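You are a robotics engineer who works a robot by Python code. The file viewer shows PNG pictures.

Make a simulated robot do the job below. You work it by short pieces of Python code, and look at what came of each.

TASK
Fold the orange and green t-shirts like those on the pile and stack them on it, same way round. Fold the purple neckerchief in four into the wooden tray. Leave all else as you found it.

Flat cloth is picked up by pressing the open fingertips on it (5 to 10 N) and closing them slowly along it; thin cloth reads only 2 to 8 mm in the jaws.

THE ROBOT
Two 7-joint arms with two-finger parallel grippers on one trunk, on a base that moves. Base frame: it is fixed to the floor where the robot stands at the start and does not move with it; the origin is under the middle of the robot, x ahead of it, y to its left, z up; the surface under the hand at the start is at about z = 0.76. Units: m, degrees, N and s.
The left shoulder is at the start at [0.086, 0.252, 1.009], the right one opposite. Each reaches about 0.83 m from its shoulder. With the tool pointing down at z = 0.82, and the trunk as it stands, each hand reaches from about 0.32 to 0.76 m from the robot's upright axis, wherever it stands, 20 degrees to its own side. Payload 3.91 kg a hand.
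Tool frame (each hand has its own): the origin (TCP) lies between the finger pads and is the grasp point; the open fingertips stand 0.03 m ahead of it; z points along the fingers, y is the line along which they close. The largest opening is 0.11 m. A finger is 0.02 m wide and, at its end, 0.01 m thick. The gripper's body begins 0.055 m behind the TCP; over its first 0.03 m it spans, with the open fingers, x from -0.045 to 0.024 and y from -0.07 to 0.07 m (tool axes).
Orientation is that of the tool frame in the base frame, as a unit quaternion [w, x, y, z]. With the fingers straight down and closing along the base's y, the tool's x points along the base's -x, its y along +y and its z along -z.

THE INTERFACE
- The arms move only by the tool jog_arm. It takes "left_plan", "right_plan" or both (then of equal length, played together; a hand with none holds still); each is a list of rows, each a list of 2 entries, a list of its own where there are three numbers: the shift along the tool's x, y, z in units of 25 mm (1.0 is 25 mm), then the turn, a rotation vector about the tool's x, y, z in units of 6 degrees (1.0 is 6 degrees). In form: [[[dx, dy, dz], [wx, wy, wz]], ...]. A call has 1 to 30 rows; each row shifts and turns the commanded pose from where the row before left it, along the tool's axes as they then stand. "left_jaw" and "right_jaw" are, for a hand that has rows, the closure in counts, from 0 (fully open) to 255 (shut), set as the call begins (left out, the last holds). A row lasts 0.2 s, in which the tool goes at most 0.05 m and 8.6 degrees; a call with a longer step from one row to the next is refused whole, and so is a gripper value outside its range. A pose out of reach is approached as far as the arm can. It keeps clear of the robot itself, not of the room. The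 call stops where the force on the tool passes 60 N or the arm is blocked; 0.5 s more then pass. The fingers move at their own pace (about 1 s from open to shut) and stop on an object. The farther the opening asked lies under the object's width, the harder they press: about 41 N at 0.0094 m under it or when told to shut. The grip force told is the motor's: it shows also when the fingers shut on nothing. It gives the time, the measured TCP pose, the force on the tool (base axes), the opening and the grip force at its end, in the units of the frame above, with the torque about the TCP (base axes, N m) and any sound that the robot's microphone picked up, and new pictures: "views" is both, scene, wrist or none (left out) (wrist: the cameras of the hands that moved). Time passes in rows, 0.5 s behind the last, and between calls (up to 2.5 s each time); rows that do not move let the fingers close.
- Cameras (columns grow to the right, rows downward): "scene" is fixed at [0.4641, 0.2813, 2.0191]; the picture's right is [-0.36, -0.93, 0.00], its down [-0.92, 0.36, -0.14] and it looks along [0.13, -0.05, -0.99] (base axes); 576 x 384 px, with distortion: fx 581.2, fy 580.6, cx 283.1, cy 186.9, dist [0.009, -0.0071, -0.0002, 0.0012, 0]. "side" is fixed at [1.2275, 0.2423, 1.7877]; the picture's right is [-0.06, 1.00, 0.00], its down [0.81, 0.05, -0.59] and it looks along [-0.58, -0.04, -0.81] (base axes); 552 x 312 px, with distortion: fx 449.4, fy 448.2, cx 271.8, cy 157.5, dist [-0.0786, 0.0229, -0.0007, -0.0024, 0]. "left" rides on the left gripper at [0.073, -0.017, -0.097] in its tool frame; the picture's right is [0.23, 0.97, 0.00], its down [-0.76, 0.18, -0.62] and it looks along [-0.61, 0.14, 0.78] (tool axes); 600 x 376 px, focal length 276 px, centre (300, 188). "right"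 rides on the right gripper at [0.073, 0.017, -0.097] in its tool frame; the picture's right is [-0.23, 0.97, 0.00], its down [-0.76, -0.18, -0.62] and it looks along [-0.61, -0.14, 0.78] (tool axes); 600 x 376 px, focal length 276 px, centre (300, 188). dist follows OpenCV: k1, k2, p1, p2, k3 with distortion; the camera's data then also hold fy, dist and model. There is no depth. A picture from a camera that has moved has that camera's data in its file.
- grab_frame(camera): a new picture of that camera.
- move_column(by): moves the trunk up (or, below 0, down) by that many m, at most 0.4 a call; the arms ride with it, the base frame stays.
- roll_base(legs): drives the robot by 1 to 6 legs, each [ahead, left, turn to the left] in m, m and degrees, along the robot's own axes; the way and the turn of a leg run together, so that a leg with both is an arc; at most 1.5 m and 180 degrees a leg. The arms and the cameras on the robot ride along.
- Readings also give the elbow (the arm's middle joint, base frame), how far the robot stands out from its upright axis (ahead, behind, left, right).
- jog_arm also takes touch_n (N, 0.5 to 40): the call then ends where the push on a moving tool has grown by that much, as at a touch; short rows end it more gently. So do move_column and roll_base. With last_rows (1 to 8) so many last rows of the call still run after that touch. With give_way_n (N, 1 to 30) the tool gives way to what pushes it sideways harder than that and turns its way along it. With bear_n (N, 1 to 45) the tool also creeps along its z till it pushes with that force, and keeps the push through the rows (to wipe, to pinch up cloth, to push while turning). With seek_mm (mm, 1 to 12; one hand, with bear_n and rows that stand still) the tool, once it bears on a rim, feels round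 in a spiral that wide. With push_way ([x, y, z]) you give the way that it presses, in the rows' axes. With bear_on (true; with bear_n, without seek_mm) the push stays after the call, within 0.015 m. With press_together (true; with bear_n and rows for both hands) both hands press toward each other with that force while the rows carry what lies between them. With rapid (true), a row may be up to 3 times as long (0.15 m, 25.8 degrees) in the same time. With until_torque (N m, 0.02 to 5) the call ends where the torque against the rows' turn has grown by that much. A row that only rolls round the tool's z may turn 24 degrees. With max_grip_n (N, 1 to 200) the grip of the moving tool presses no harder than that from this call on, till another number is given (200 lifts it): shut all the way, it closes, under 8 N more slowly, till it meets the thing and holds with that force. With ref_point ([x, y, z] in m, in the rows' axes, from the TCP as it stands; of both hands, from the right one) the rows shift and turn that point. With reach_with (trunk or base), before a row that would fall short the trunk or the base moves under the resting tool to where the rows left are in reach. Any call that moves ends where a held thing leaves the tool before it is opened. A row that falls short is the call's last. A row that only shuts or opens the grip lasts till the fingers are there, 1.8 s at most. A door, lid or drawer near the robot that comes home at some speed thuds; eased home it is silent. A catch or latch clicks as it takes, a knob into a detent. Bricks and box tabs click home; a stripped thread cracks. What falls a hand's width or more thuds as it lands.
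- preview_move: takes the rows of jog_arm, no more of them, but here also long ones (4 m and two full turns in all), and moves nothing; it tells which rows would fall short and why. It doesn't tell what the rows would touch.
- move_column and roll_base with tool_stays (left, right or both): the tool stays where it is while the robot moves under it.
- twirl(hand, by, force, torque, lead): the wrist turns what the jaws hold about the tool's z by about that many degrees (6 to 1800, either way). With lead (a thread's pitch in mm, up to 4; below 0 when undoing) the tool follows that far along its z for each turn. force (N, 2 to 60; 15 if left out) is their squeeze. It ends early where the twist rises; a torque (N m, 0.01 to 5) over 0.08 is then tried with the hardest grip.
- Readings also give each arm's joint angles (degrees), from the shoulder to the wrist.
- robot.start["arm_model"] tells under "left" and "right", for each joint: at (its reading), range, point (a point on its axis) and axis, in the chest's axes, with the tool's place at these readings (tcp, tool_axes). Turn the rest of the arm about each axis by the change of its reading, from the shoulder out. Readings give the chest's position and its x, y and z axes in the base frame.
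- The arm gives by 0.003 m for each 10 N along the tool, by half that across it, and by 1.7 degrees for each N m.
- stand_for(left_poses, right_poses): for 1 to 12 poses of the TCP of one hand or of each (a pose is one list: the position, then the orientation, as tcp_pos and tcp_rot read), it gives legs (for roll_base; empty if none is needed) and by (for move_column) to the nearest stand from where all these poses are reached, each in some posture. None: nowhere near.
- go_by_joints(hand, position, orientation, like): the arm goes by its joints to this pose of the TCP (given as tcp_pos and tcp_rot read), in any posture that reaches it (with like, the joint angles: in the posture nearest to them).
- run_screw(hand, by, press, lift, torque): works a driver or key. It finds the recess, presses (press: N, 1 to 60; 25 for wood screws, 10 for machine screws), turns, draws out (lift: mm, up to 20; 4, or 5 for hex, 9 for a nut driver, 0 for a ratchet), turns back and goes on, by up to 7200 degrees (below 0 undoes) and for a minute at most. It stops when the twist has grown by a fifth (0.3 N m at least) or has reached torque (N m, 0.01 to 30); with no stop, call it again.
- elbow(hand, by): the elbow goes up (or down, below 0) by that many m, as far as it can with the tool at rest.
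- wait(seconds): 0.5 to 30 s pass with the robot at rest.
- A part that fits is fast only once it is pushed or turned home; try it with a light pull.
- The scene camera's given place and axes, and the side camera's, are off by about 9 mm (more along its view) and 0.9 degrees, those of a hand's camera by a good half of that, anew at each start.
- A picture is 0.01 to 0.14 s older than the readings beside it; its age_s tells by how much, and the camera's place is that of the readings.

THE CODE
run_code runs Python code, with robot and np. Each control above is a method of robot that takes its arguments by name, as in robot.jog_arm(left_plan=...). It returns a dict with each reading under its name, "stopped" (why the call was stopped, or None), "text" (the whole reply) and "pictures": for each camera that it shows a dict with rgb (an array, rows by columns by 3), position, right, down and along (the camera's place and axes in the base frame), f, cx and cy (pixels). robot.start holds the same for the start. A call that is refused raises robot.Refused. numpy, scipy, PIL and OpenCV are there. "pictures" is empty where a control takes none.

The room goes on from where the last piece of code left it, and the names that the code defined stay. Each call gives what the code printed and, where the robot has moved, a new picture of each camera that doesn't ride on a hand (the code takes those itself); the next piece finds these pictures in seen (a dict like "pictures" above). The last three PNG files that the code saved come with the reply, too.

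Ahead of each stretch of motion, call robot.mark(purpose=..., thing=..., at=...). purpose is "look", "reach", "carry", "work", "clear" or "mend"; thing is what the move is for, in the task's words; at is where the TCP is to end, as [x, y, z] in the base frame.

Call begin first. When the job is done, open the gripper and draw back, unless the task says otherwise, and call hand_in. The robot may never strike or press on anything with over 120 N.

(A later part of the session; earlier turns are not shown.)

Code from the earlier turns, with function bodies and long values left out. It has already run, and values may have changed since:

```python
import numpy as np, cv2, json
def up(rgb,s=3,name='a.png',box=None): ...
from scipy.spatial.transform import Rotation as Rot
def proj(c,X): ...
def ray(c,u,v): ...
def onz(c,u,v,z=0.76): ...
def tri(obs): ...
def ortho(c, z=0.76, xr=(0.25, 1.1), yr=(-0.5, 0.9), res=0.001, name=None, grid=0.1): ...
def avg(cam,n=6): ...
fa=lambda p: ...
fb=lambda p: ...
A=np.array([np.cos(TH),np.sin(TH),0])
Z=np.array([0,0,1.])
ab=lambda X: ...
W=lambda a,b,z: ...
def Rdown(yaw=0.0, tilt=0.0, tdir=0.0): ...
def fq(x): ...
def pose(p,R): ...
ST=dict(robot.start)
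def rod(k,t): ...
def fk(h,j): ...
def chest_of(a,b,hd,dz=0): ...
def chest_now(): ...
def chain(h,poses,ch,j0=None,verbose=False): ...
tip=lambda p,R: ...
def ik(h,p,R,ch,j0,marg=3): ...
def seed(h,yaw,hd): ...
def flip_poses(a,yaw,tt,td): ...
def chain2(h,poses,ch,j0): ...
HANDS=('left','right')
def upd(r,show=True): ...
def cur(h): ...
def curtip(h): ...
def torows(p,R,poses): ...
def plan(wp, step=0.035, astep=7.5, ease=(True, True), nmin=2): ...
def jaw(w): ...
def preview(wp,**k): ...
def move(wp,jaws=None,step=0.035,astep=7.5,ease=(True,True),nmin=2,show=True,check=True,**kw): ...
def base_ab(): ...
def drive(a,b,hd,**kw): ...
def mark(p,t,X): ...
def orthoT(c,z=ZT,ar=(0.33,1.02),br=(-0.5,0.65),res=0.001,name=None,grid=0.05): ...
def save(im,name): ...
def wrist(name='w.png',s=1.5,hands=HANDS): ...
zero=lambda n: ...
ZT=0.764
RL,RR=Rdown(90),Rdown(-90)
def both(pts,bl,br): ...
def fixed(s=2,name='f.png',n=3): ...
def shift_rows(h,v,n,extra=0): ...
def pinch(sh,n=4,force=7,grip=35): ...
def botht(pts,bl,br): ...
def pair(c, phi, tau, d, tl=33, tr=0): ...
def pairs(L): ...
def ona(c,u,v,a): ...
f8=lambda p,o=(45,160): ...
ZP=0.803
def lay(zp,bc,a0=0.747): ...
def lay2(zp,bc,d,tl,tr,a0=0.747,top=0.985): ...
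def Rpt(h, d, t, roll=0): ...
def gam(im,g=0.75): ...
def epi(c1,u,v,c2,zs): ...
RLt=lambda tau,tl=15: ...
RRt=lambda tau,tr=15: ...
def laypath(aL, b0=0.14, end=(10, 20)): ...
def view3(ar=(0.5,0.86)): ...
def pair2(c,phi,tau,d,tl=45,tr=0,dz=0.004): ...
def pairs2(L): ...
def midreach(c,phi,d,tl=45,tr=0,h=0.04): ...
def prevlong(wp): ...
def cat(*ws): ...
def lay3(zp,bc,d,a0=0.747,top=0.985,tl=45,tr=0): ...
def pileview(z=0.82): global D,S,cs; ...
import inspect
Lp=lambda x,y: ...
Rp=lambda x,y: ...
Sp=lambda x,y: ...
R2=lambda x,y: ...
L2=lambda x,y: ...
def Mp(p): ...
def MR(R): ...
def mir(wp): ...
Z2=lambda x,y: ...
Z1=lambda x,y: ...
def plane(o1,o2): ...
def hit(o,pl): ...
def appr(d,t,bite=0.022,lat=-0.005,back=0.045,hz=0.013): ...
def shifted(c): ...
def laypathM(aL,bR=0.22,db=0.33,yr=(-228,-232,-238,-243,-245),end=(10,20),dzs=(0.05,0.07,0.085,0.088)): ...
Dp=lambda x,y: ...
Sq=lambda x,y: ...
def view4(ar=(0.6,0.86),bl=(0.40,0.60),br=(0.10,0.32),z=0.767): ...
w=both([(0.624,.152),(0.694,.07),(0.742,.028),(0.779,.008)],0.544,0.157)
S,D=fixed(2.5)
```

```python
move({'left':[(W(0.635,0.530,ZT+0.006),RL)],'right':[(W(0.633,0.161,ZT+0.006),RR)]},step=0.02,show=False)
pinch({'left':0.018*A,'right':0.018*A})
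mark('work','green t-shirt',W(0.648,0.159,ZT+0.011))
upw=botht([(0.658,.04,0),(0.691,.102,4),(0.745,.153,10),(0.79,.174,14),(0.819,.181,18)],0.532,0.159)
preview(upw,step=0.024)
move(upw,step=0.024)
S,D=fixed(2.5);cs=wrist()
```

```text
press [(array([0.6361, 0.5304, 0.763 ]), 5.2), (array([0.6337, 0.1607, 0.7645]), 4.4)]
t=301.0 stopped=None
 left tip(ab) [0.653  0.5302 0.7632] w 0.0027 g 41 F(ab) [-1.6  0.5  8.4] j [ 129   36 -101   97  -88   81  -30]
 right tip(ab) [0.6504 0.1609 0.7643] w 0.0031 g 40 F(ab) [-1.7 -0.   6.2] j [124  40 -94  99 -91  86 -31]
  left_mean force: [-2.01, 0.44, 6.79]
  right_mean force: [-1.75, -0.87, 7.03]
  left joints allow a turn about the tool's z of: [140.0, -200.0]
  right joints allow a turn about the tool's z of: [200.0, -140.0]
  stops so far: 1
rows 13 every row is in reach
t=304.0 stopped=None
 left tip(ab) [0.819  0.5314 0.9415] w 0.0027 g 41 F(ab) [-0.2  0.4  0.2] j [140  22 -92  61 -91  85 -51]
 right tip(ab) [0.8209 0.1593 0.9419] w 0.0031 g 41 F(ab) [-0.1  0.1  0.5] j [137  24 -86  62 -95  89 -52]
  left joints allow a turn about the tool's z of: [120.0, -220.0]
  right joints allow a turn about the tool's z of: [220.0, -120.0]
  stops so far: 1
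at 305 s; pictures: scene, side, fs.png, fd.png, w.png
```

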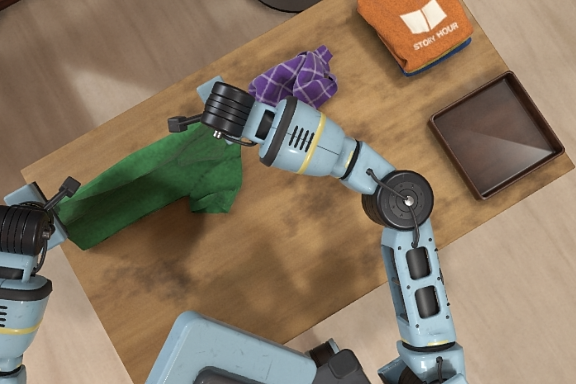

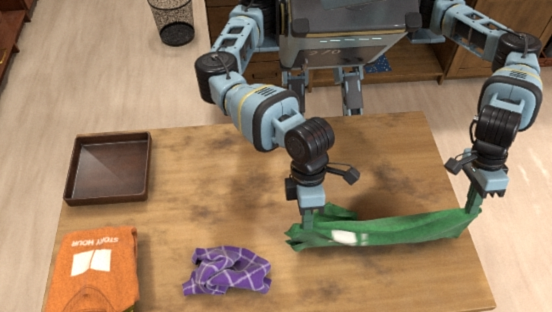

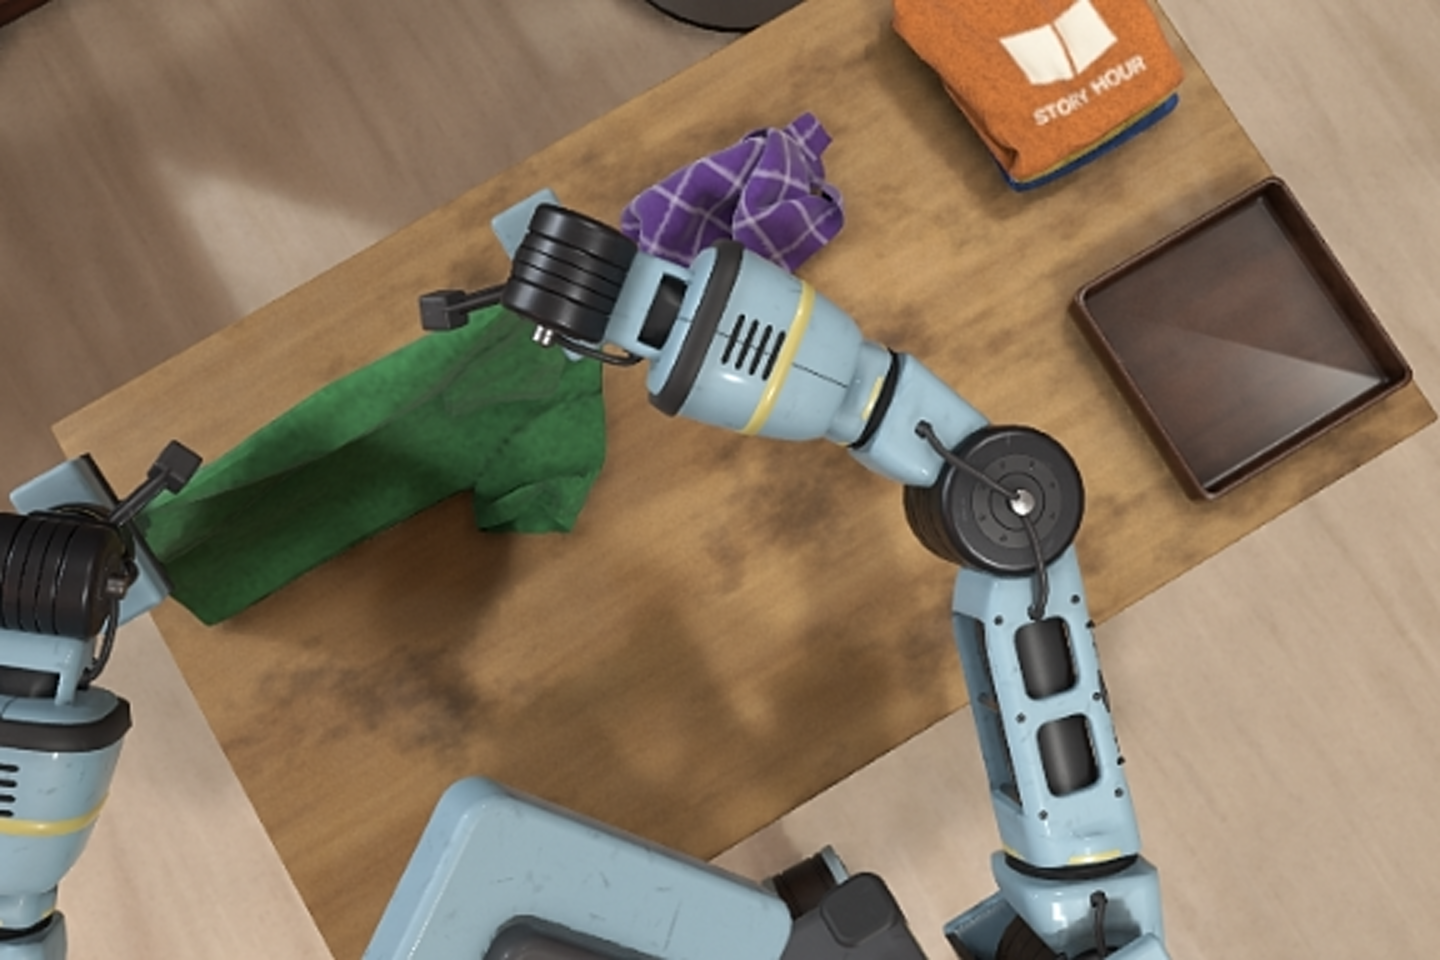

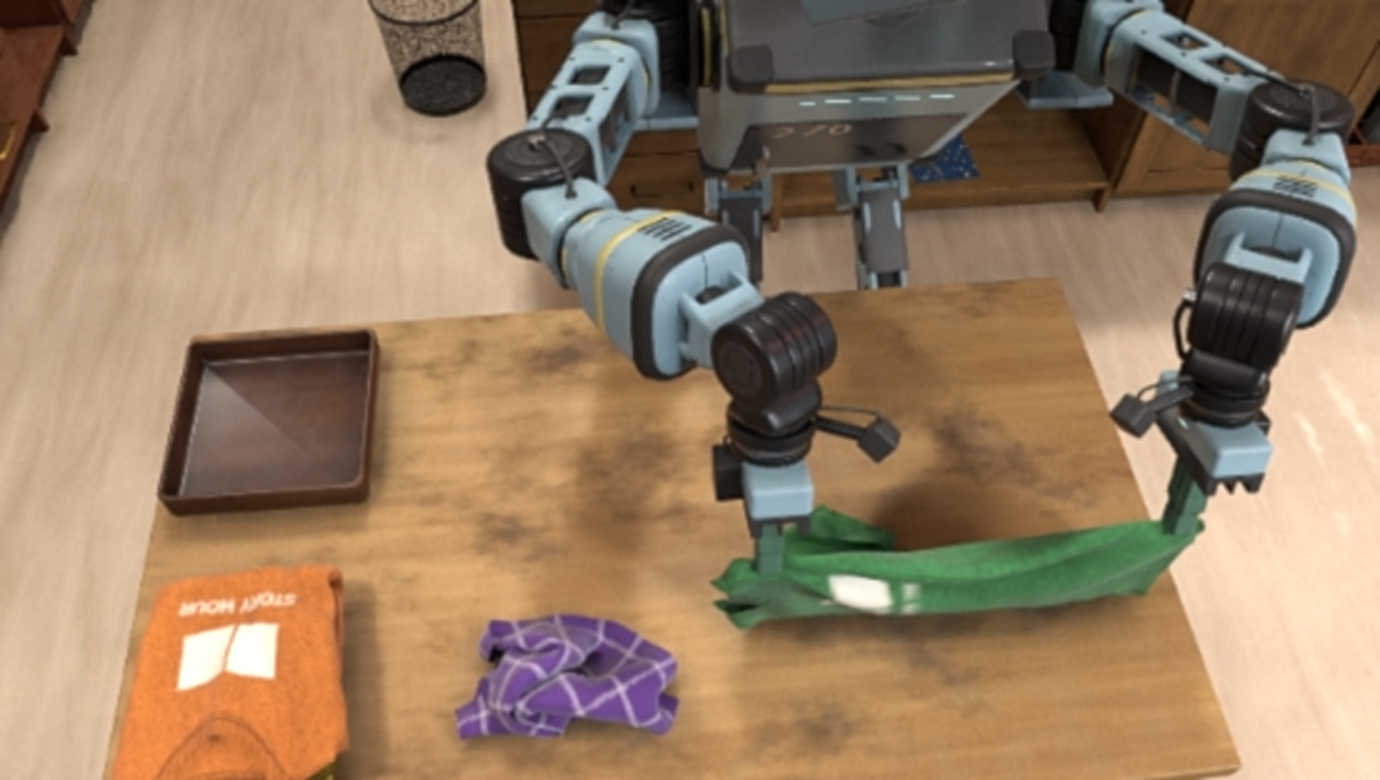

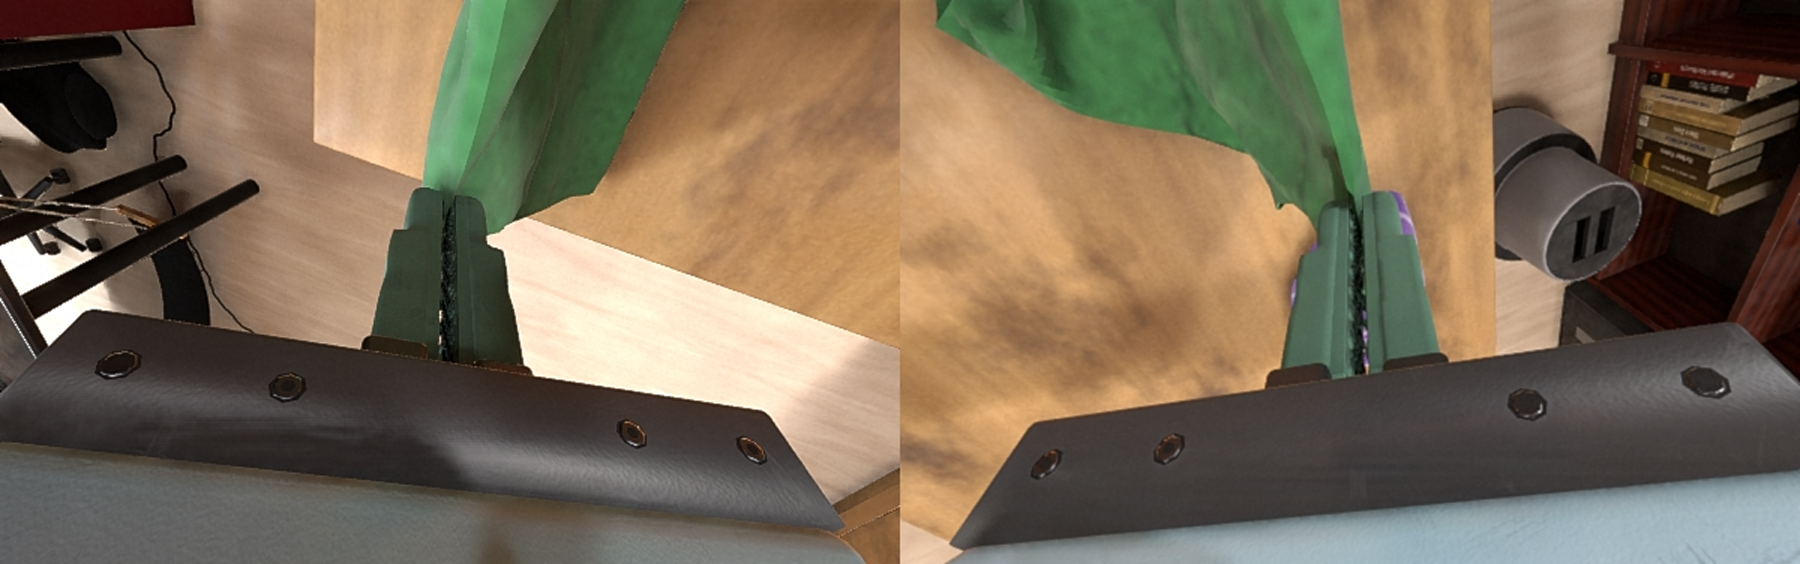

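```python
cr=cs['right'];cl=cs['left']
Wr=lambda x,y:(cs['right'],(x-900+.5)/1.5-.5,(y+.5)/1.5-.5)
Wl=lambda x,y:(cs['left'],(x+.5)/1.5-.5,(y+.5)/1.5-.5)
for n,o in dict(cuffU=[Sq(572,530),Dp(820,507),Wr(938,28)],cuffL=[Sq(478,528),Dp(893,537)],hemcorner=[Sq(210,625),Wl(595,193)],shoulder=[Sq(605,420),Wr(1130,120)]).items():
    X,e=tri(o);print(n,ab(X).round(3),np.round(e,3))
up(gam(avg('scene',6)['rgb'],0.7),7,'a.png',(40,110,270,270))
up(gam(avg('right',6)['rgb'],0.7),4,'b.png',(0,0,340,200))
```

```text
cuffU [0.668 0.249 0.758] [0.003 0.001 0.003]
cuffL [0.712 0.318 0.757] [0.002 0.002]
hemcorner [0.754 0.561 0.766] [0.006 0.006]
shoulder [0.735 0.179 0.767] [0.005 0.005]
at 305 s; pictures: a.png, b.png
```

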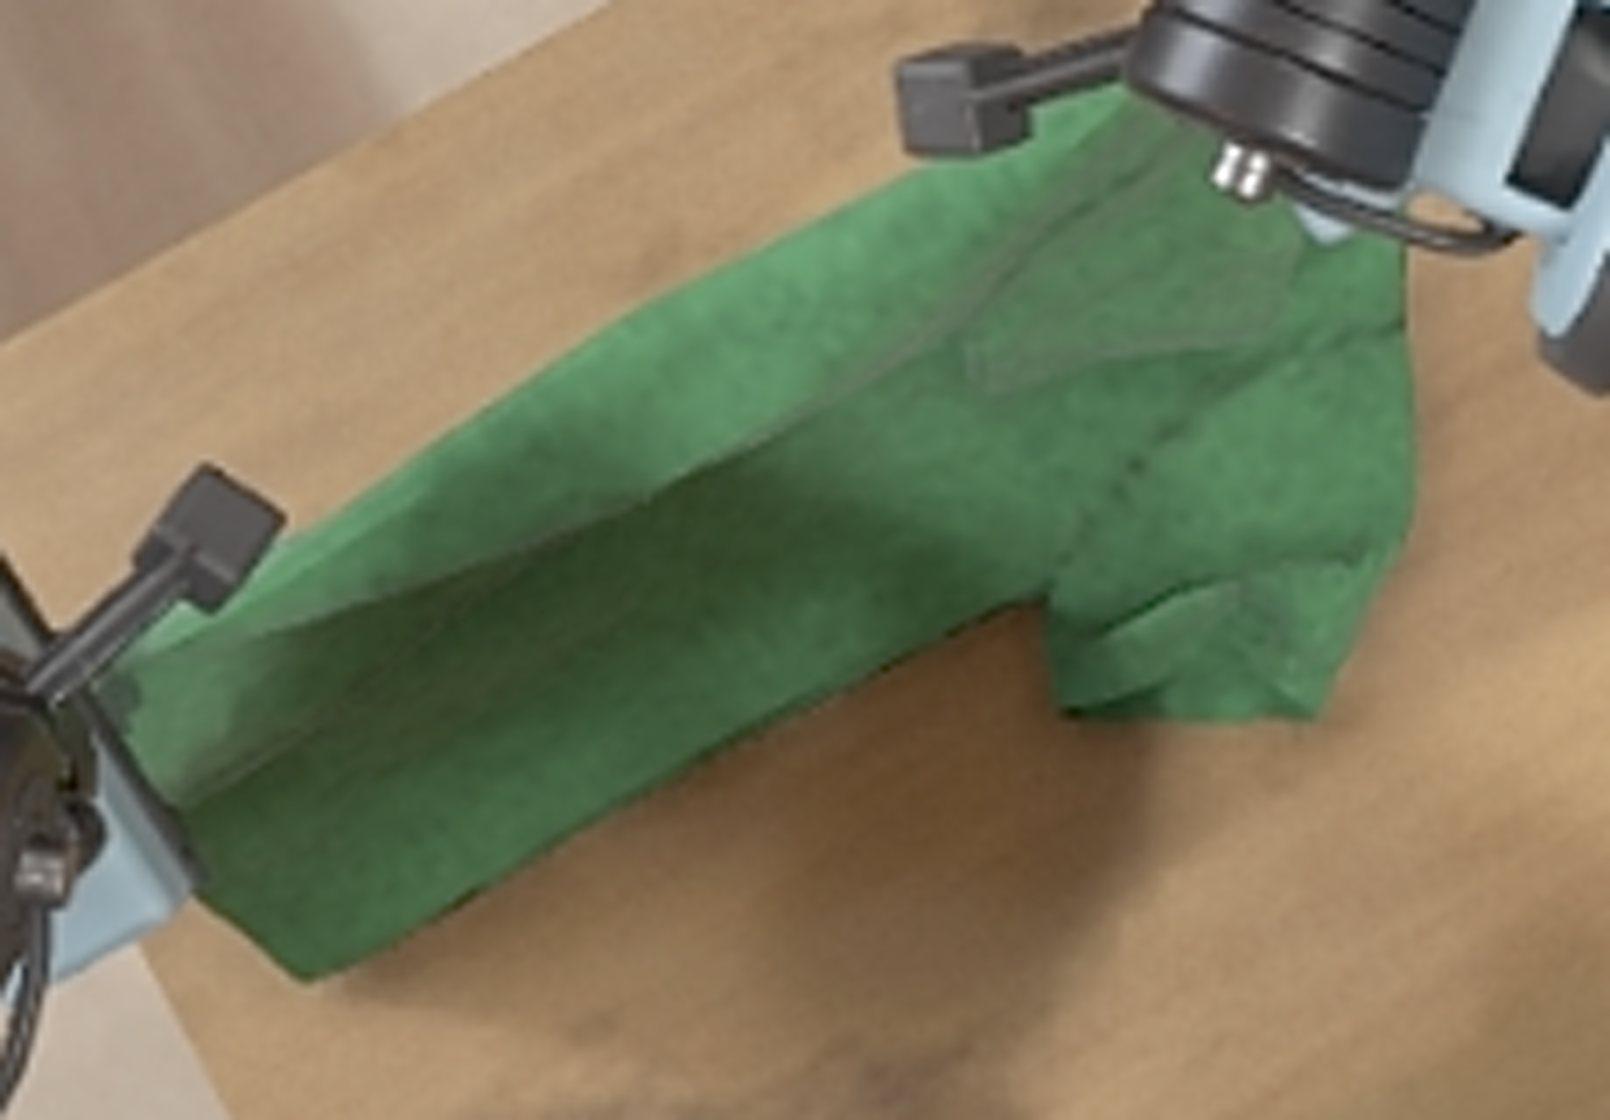

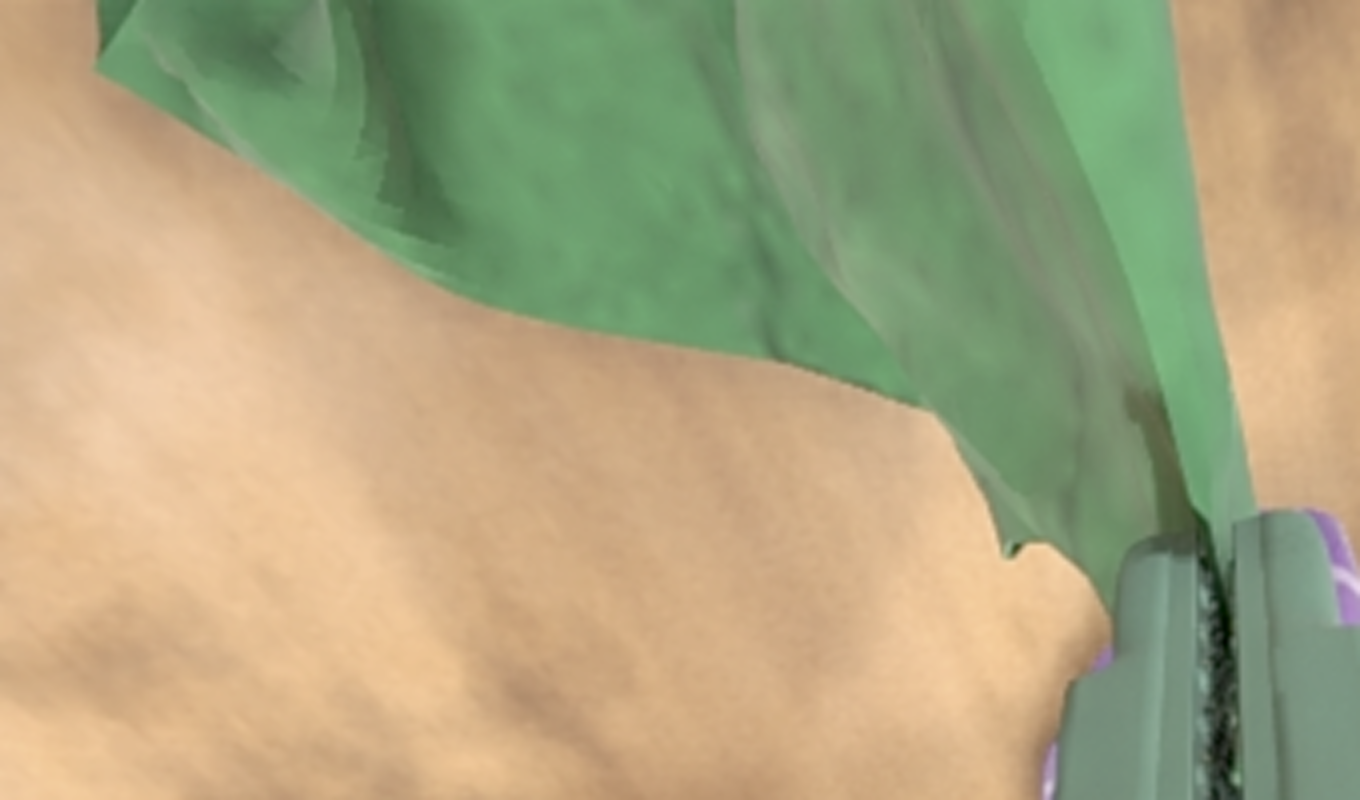

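```python
S=avg('scene',4)
Sz=lambda x,y:(S,40+(x+.5)/7-.5,110+(y+.5)/7-.5)
for n,(x,y) in dict(hem=(310,980),mid=(680,780),armpit=(1040,598),cuffL=(1062,712),cuffU=(1318,718),sh=(1405,325)).items(): print(n,ab(onz(*Sz(x,y),0.766)).round(3))
print(ab(onz(*Wl(595,193),0.766)).round(3),ab(onz(*Wl(683,2),0.766)).round(3))
save(np.hstack([orthoT(S,0.766,ar=(0.6,0.92),br=(0.06,0.62),res=0.0007,grid=0.02),orthoT(D,0.766,ar=(0.6,0.92),br=(0.06,0.62),res=0.0007,grid=0.02)]),'o.png')
```

```text
hem [0.752 0.554 0.766]
mid [0.749 0.427 0.766]
armpit [0.743 0.304 0.766]
cuffL [0.708 0.315 0.766]
cuffU [0.667 0.248 0.766]
sh [0.761 0.163 0.766]
[0.755 0.568 0.766] [0.758 0.451 0.766]
at 305 s; pictures: o.png
```

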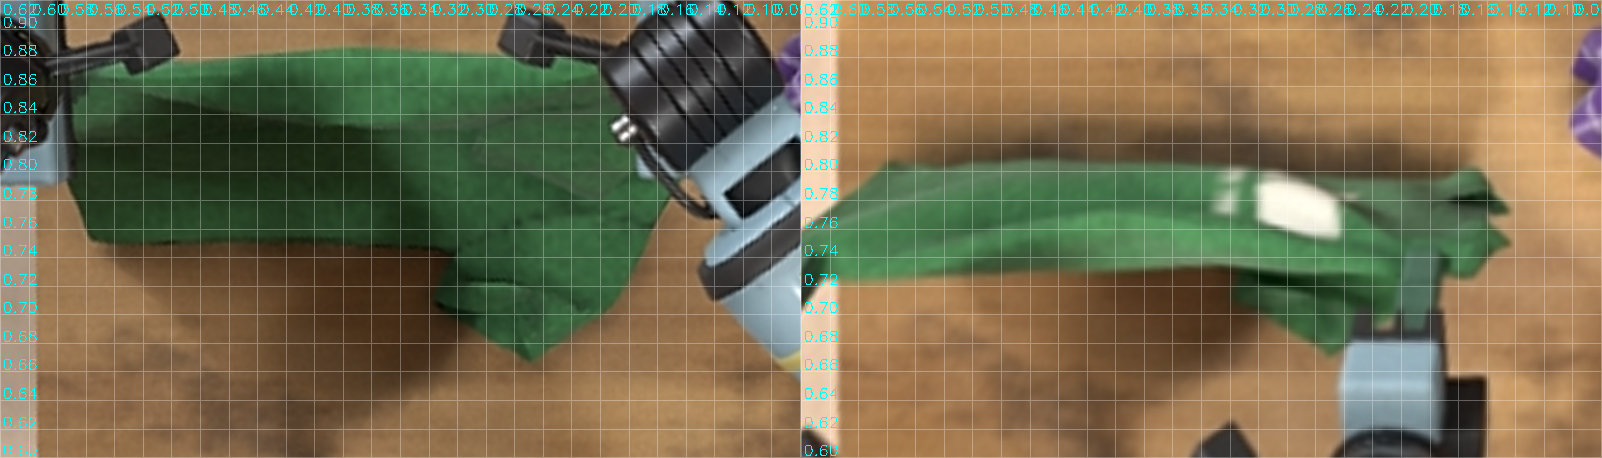

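```python
dn=[(0.79,.165,16,0.2),(0.748,.115,15,0.6),(0.708,.062,15,1),(0.68,.03,15,1),(0.653,.011,15,1)]
w={'left':[(W(a+0.015*k,0.535,ZT+h),Rdown(90,t,0)) for a,h,t,k in dn],'right':[(W(a+0.006*k,0.158,ZT+h),Rdown(-90,t,0)) for a,h,t,k in dn]}
move(w,step=0.02)
S,D=fixed(2.5);cs=wrist()
save(np.hstack([orthoT(S,0.772,ar=(0.55,0.88),br=(0.06,0.62),res=0.0007,grid=0.05),orthoT(D,0.772,ar=(0.55,0.88),br=(0.06,0.62),res=0.0007,grid=0.05)]),'o.png')
```

```text
t=308.0 stopped=None
 left tip(ab) [0.6682 0.5352 0.7754] w 0.0027 g 40 F(ab) [-0.1  0.1  0.5] j [ 132   40 -102  107 -101   75  -21]
 right tip(ab) [0.6584 0.1576 0.775 ] w 0.0031 g 41 F(ab) [0.3 0.1 0.9] j [ 126   45  -95  111 -105   80  -22]
  left joints allow a turn about the tool's z of: [150.0, -200.0]
  right joints allow a turn about the tool's z of: [200.0, -150.0]
  stops so far: 1
at 308 s; pictures: scene, side, fd.png, w.png, o.png
```

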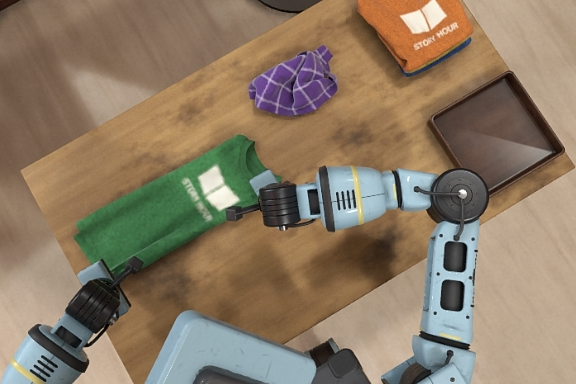

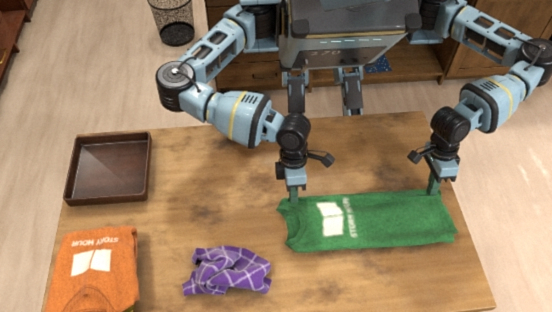

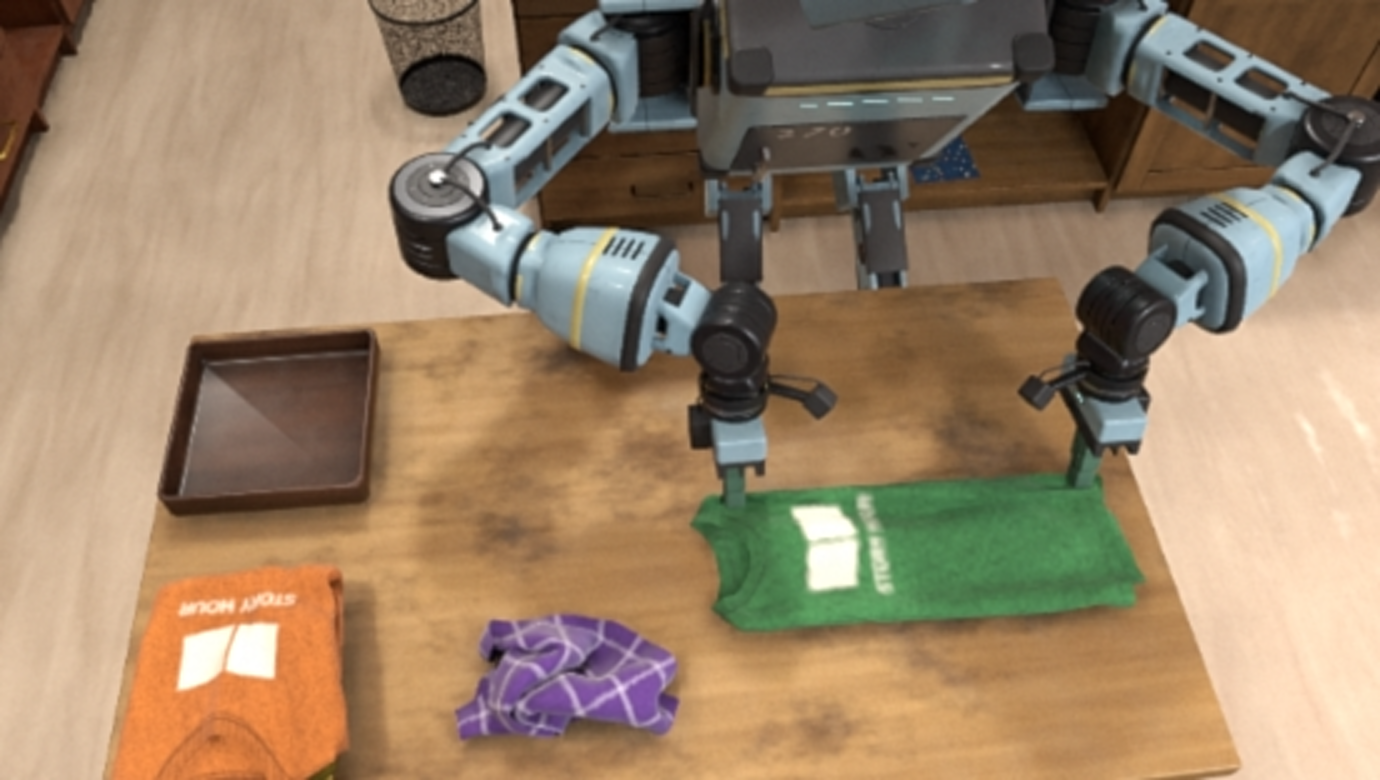

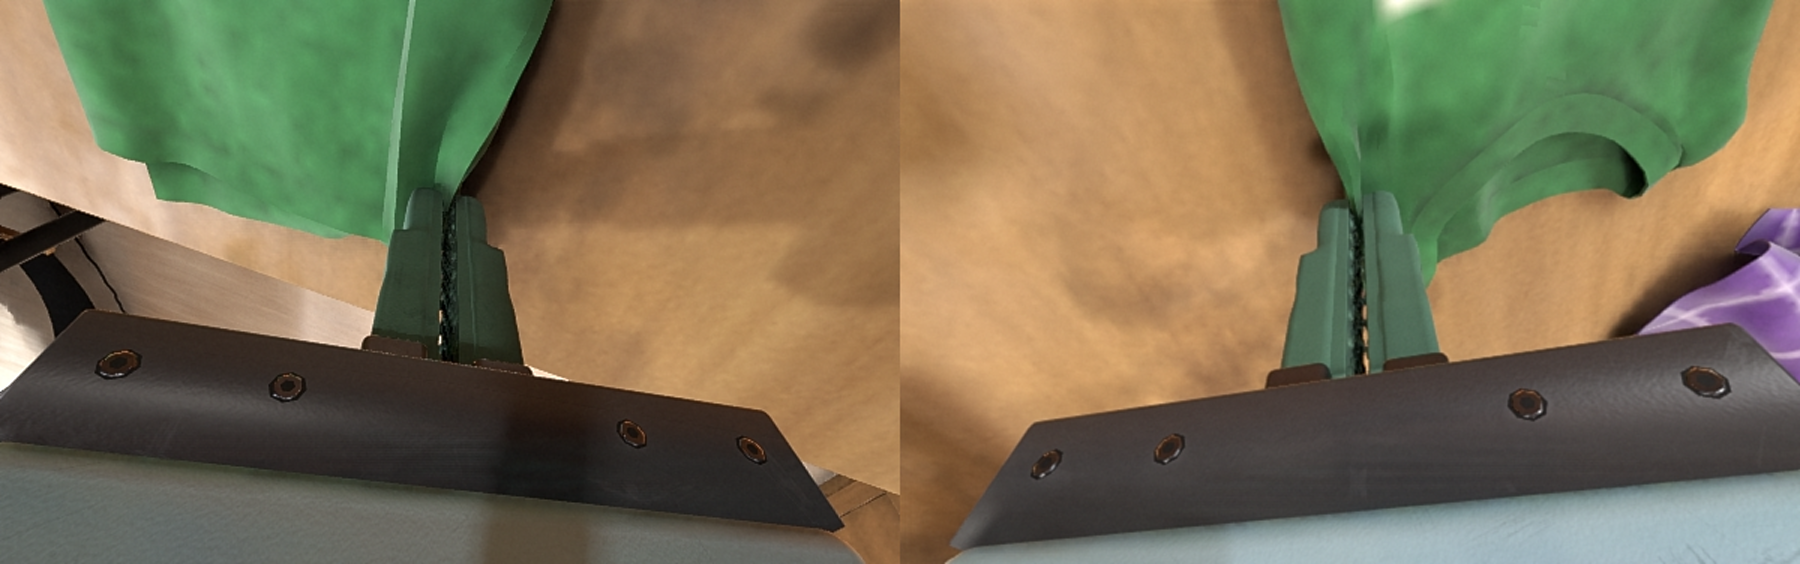

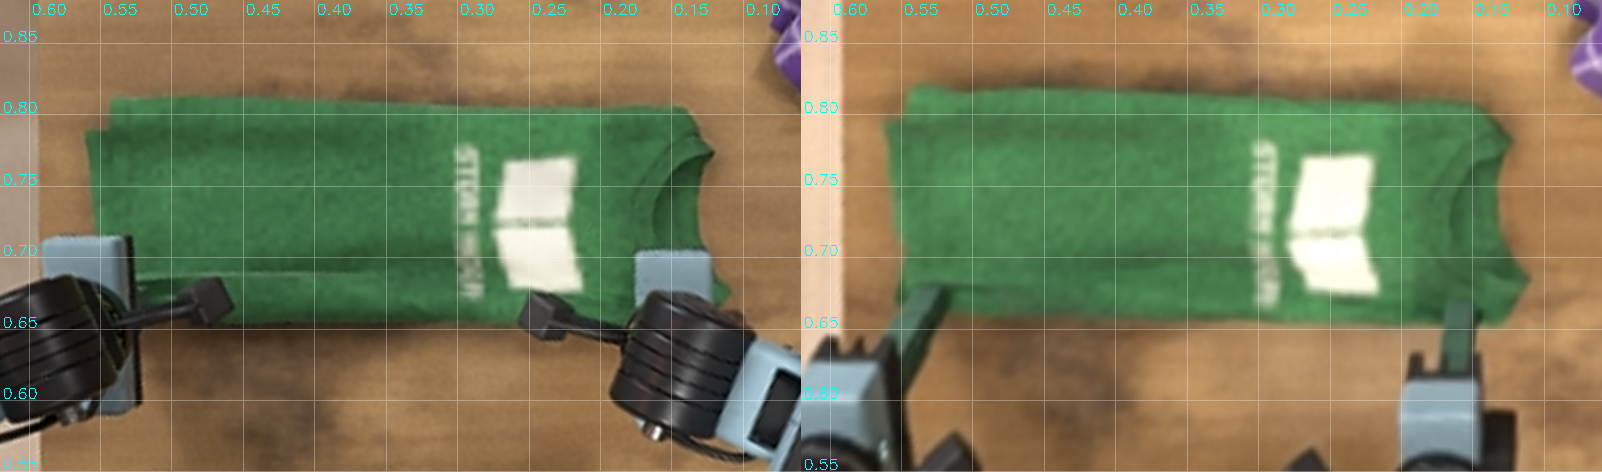

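```python
mark('clear','green t-shirt',W(0.645,0.158,ZT+0.05))
w={'left':[(W(0.651,0.535,ZT+0.012),Rdown(90,15,0))],'right':[(W(0.642,0.158,ZT+0.012),Rdown(-90,15,0))]}
move(w,jaws={'left':0.045,'right':0.045},step=0.005,nmin=4,show=False)
w={'left':[(W(0.642,0.535,ZT+0.05),Rdown(90,15,0))],'right':[(W(0.633,0.158,ZT+0.05),Rdown(-90,15,0))]}
move(w,step=0.02)
S,D=fixed(2.5);cs=wrist()
save(np.hstack([orthoT(S,0.772,ar=(0.55,0.88),br=(0.06,0.62),res=0.0007,grid=0.05),orthoT(D,0.772,ar=(0.55,0.88),br=(0.06,0.62),res=0.0007,grid=0.05)]),'o.png')
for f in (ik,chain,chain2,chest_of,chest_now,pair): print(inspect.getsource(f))
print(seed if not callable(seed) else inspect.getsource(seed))
```

```text
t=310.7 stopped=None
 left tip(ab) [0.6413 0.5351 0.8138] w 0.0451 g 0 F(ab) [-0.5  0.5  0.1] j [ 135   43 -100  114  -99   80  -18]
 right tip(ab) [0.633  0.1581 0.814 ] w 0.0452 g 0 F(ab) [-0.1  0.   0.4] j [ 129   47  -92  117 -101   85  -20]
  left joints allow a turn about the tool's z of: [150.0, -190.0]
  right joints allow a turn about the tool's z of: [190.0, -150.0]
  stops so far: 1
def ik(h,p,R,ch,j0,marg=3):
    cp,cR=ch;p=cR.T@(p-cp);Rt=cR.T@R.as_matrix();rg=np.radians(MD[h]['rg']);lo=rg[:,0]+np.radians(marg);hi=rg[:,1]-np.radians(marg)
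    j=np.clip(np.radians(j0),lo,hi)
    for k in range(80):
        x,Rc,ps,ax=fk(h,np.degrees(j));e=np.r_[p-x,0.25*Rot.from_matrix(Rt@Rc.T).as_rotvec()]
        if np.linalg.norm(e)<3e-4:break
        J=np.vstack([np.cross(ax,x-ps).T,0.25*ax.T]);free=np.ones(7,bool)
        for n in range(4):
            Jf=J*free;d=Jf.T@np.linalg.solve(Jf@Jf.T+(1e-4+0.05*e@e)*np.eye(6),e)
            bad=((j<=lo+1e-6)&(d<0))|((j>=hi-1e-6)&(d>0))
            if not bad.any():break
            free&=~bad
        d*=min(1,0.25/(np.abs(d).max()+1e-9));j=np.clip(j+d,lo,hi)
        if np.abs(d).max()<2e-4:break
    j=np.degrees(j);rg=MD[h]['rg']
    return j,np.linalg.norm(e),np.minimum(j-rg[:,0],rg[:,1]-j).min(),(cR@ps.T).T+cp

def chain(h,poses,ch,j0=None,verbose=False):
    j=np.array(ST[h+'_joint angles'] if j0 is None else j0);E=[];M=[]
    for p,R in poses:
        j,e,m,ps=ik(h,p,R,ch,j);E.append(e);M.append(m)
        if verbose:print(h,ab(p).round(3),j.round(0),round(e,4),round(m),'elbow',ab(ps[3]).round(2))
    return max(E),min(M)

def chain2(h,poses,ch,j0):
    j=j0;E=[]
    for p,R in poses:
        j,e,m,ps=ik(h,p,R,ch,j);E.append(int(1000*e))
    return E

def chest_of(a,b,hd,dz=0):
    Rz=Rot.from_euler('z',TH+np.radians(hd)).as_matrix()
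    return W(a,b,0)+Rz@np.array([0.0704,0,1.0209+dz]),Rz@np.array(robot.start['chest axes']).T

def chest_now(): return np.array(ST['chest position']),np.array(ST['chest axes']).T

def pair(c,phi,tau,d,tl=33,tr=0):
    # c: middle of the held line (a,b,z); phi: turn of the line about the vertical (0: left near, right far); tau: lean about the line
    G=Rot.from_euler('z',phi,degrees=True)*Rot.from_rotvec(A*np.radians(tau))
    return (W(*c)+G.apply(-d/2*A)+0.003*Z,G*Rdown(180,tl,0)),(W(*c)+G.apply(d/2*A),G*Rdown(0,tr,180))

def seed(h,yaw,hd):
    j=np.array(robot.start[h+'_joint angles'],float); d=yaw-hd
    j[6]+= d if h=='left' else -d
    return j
at 311 s; pictures: scene, side, fd.png, w.png, o.png
```

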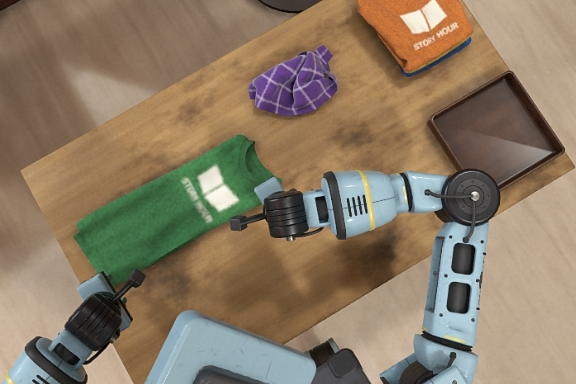

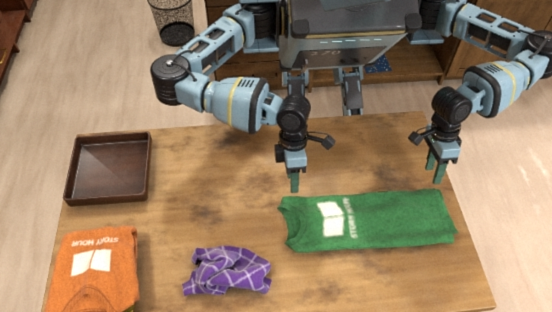

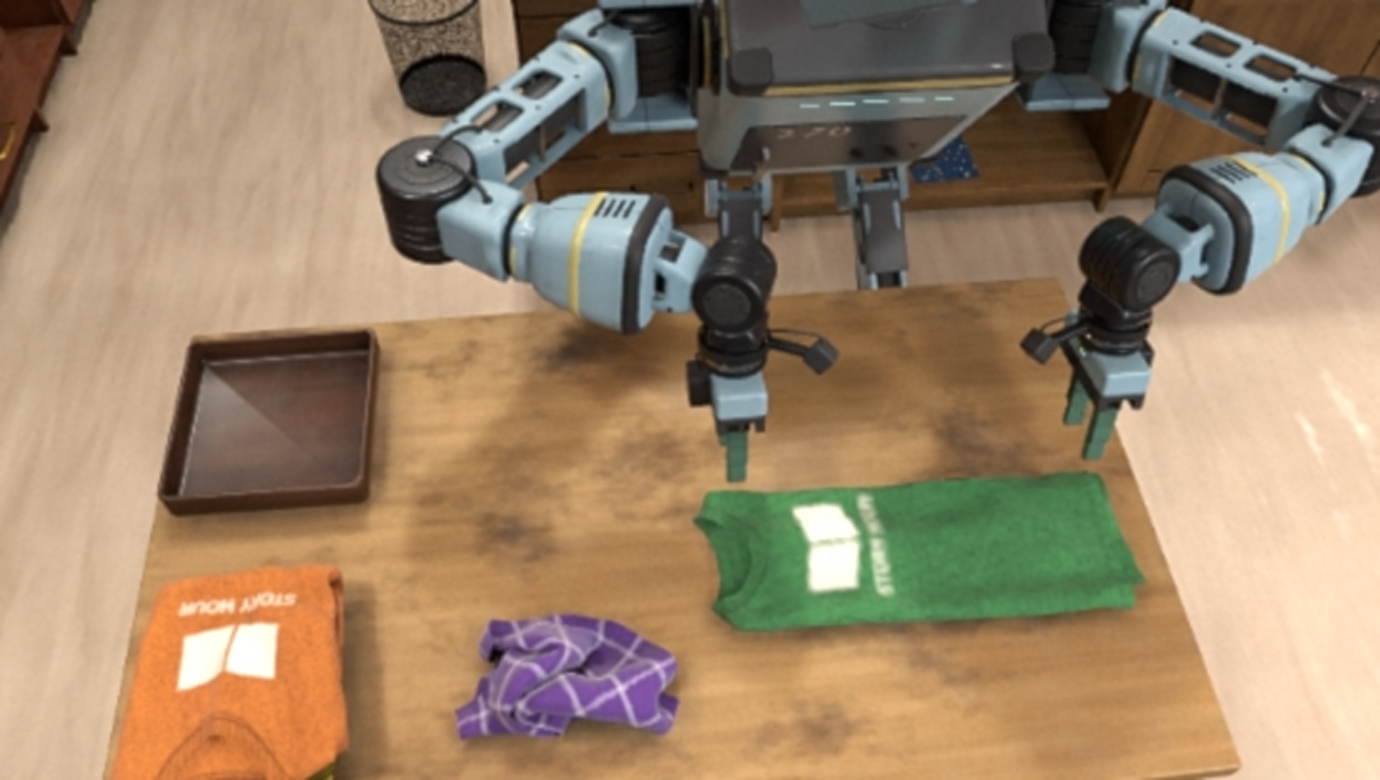

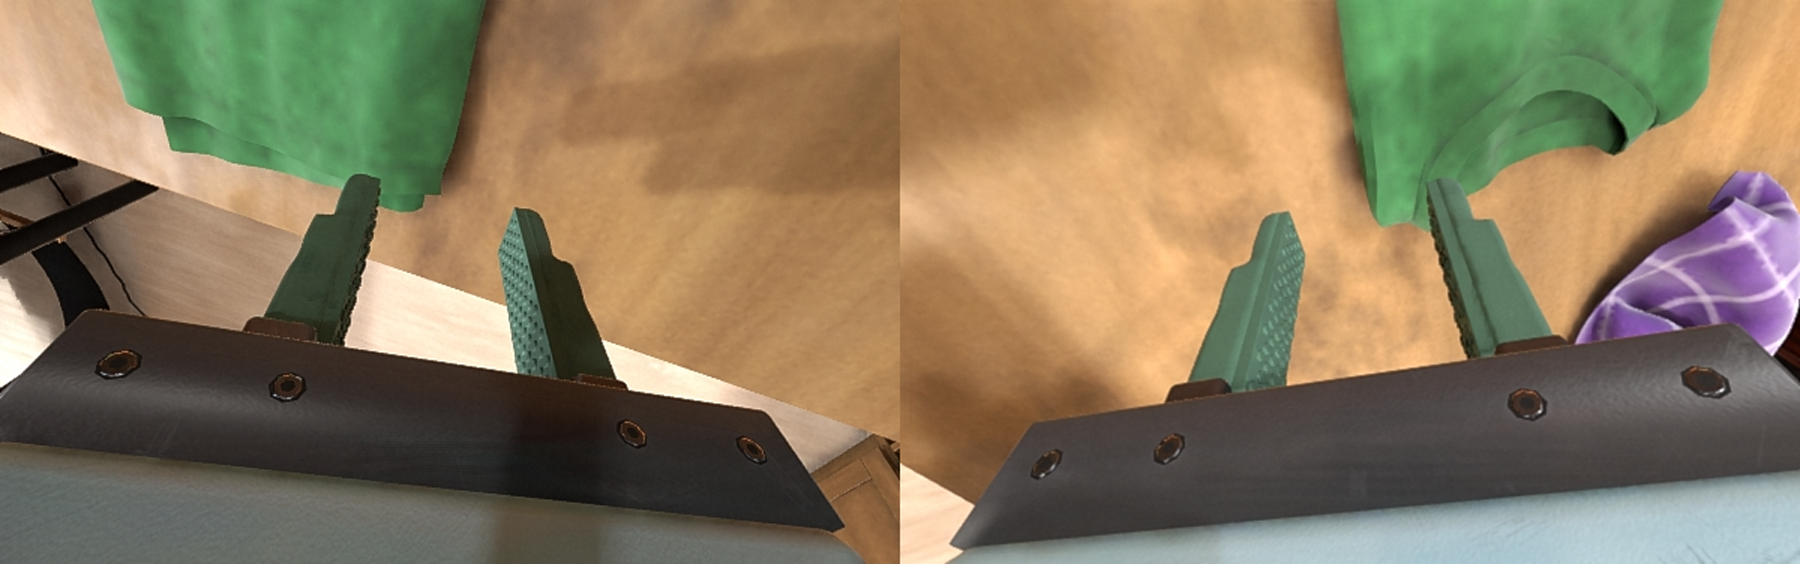

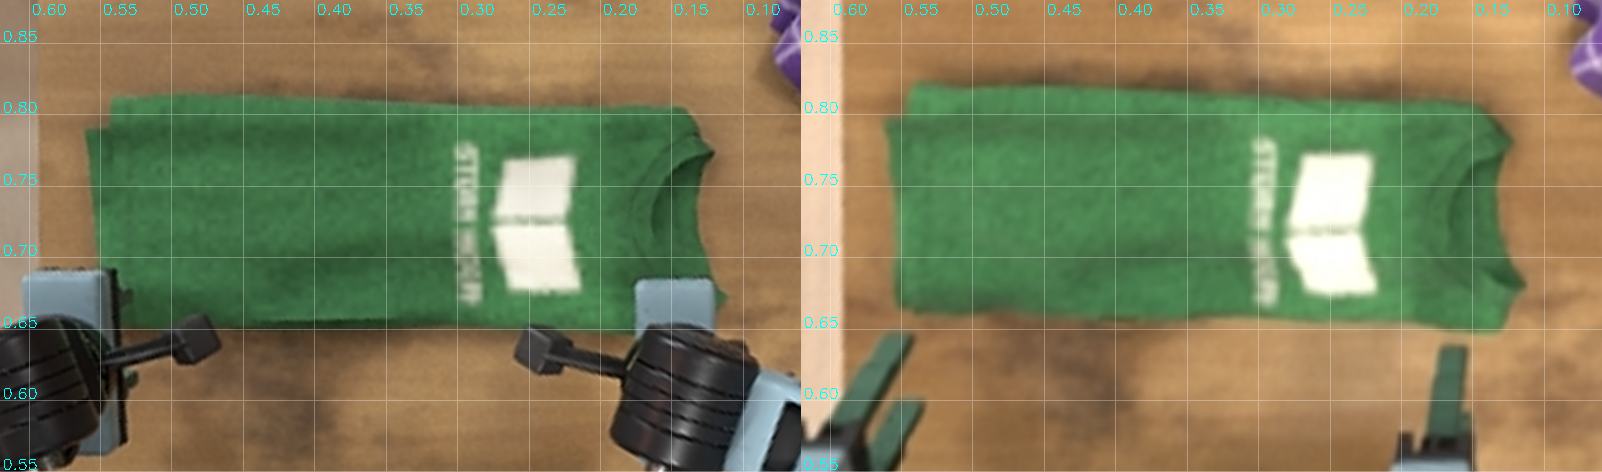

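```python
def pair2M(c,phi,tau,d,tn=45,tf=0,dz=0.004,yf=180):
    G=Rot.from_euler('z',phi,degrees=True)*Rot.from_rotvec(-A*np.radians(tau))
    return (W(*c)+G.apply(d/2*A),G*Rdown(yf,tf,180)),(W(*c)+G.apply(-d/2*A+dz*Z),G*Rdown(-180,tn,0))
def pairsM(L,**k):
    x=[pair2M(*l,**k) for l in L];return {'left':[v[0] for v in x],'right':[v[1] for v in x]}
def lay3M(zp,bc,d,a0=0.747,top=0.985,phi=91,**k):
    return pairsM([((0.90,bc+0.02,zp+0.25),phi,44,d),((top,bc+0.003,zp+0.226),phi,58,d),((top-0.035,bc+0.002,zp+0.185),phi,53,d),((0.856,bc,zp+0.10),phi,40,d),((a0+0.04,bc,zp+0.048),phi,32,d),((a0,bc,zp+0.022),phi,30,d)],**k)
chP=chest_of(0.16,-0.195,0);chW=chest_now()
def sim(k,flip=False,hd=0,base=(0.16,-0.195),chW=chW):
    up_=pairsM([((0.731,0.34,ZT+0.006),0,0,0.066),((0.731,0.34,ZT+0.05),0,2,0.068),((0.731,0.34,ZT+0.19),3,15,0.068),((0.731,0.34,ZT+0.27),45,24,0.068),((0.73,0.34,ZT+0.29),90,32,0.068)],**k)
    ly=lay3M(ZP+0.02,-0.322,0.068,**k)
    for h in HANDS:
        j=np.array(ST[h+'_joint angles'],float)
        if h=='left': j[6]=(50 if k.get('yf',180)==180 else -130)
        else: j[6]=60
        if flip and h=='left': j[4]+=180;j[5]*=-1;j[6]-=180
        for poses,ch in ((up_[h],chW),(ly[h],chest_of(*base,hd))):
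            for p,R in poses:
                j,e,m,ps=ik(h,*tip(p,R),ch,j);print(h,ab(p).round(2),j.round(0),round(e,3),round(m))
sim({})
```

```text
left [0.76 0.34 0.77] [125. -10. -96.  32. -85.  87.  41.] 0.0 13
left [0.76 0.34 0.81] [129.  -8. -94.  34. -83.  89.  42.] 0.0 15
left [0.76 0.34 0.95] [139.  -2. -84.  36. -75.  94.  44.] 0.0 21
left [0.76 0.36 1.03] [147.  12. -86.  63. -78.  84.  99.] 0.0 23
left [0.73 0.37 1.05] [157.  11. -95.  78. -89.  85. 157.] 0.0 13
left [ 0.9  -0.27  1.07] [151. -19. -97.  26. -97.  74. 137.] 0.0 4
left [ 0.98 -0.29  1.05] [ 141.  -20.  -90.   22. -123.   57.  142.] 0.025 3
left [ 0.95 -0.29  1.01] [ 139.  -20.  -90.   26. -121.   64.  144.] 0.006 3
left [ 0.86 -0.29  0.92] [ 135.   -8.  -90.   58. -118.   79.  160.] 0.0 12
left [ 0.79 -0.29  0.87] [ 131.   -4.  -89.   73. -116.   86.  169.] 0.0 3
left [ 0.75 -0.29  0.85] [ 117.   -4.  -76.   82. -131.   99.  169.] 0.0 3
right [0.7  0.34 0.77] [ 121.   17. -100.  107. -142.   84.   98.] 0.0 22
right [0.7  0.34 0.82] [ 126.   16.  -97.  108. -136.   88.   95.] 0.0 27
right [0.7  0.34 0.96] [ 141.   12.  -90.  102. -120.   98.   78.] 0.0 17
right [0.71 0.32 1.04] [ 145.   31.  -84.  108. -111.   73.   29.] 0.0 25
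right [0.73 0.31 1.06] [136.  37. -75.  92. -76.  58. -46.] 0.0 34
right [ 0.9  -0.34  1.08] [133.  33. -69.  63. -70.  61. -81.] 0.0 37
right [ 0.98 -0.35  1.05] [ 128.   23.  -63.   40.  -68.   55. -110.] 0.0 38
right [ 0.95 -0.35  1.01] [124.  32. -66.  57. -70.  52. -98.] 0.0 46
right [ 0.85 -0.36  0.93] [117.  46. -71.  84. -73.  50. -79.] 0.0 53
right [ 0.79 -0.36  0.87] [114.  54. -75.  98. -74.  48. -69.] 0.0 46
right [ 0.75 -0.36  0.85] [111.  59. -76. 107. -77.  44. -65.] 0.0 37
at 311 s; pictures: none, as the robot has not moved
```

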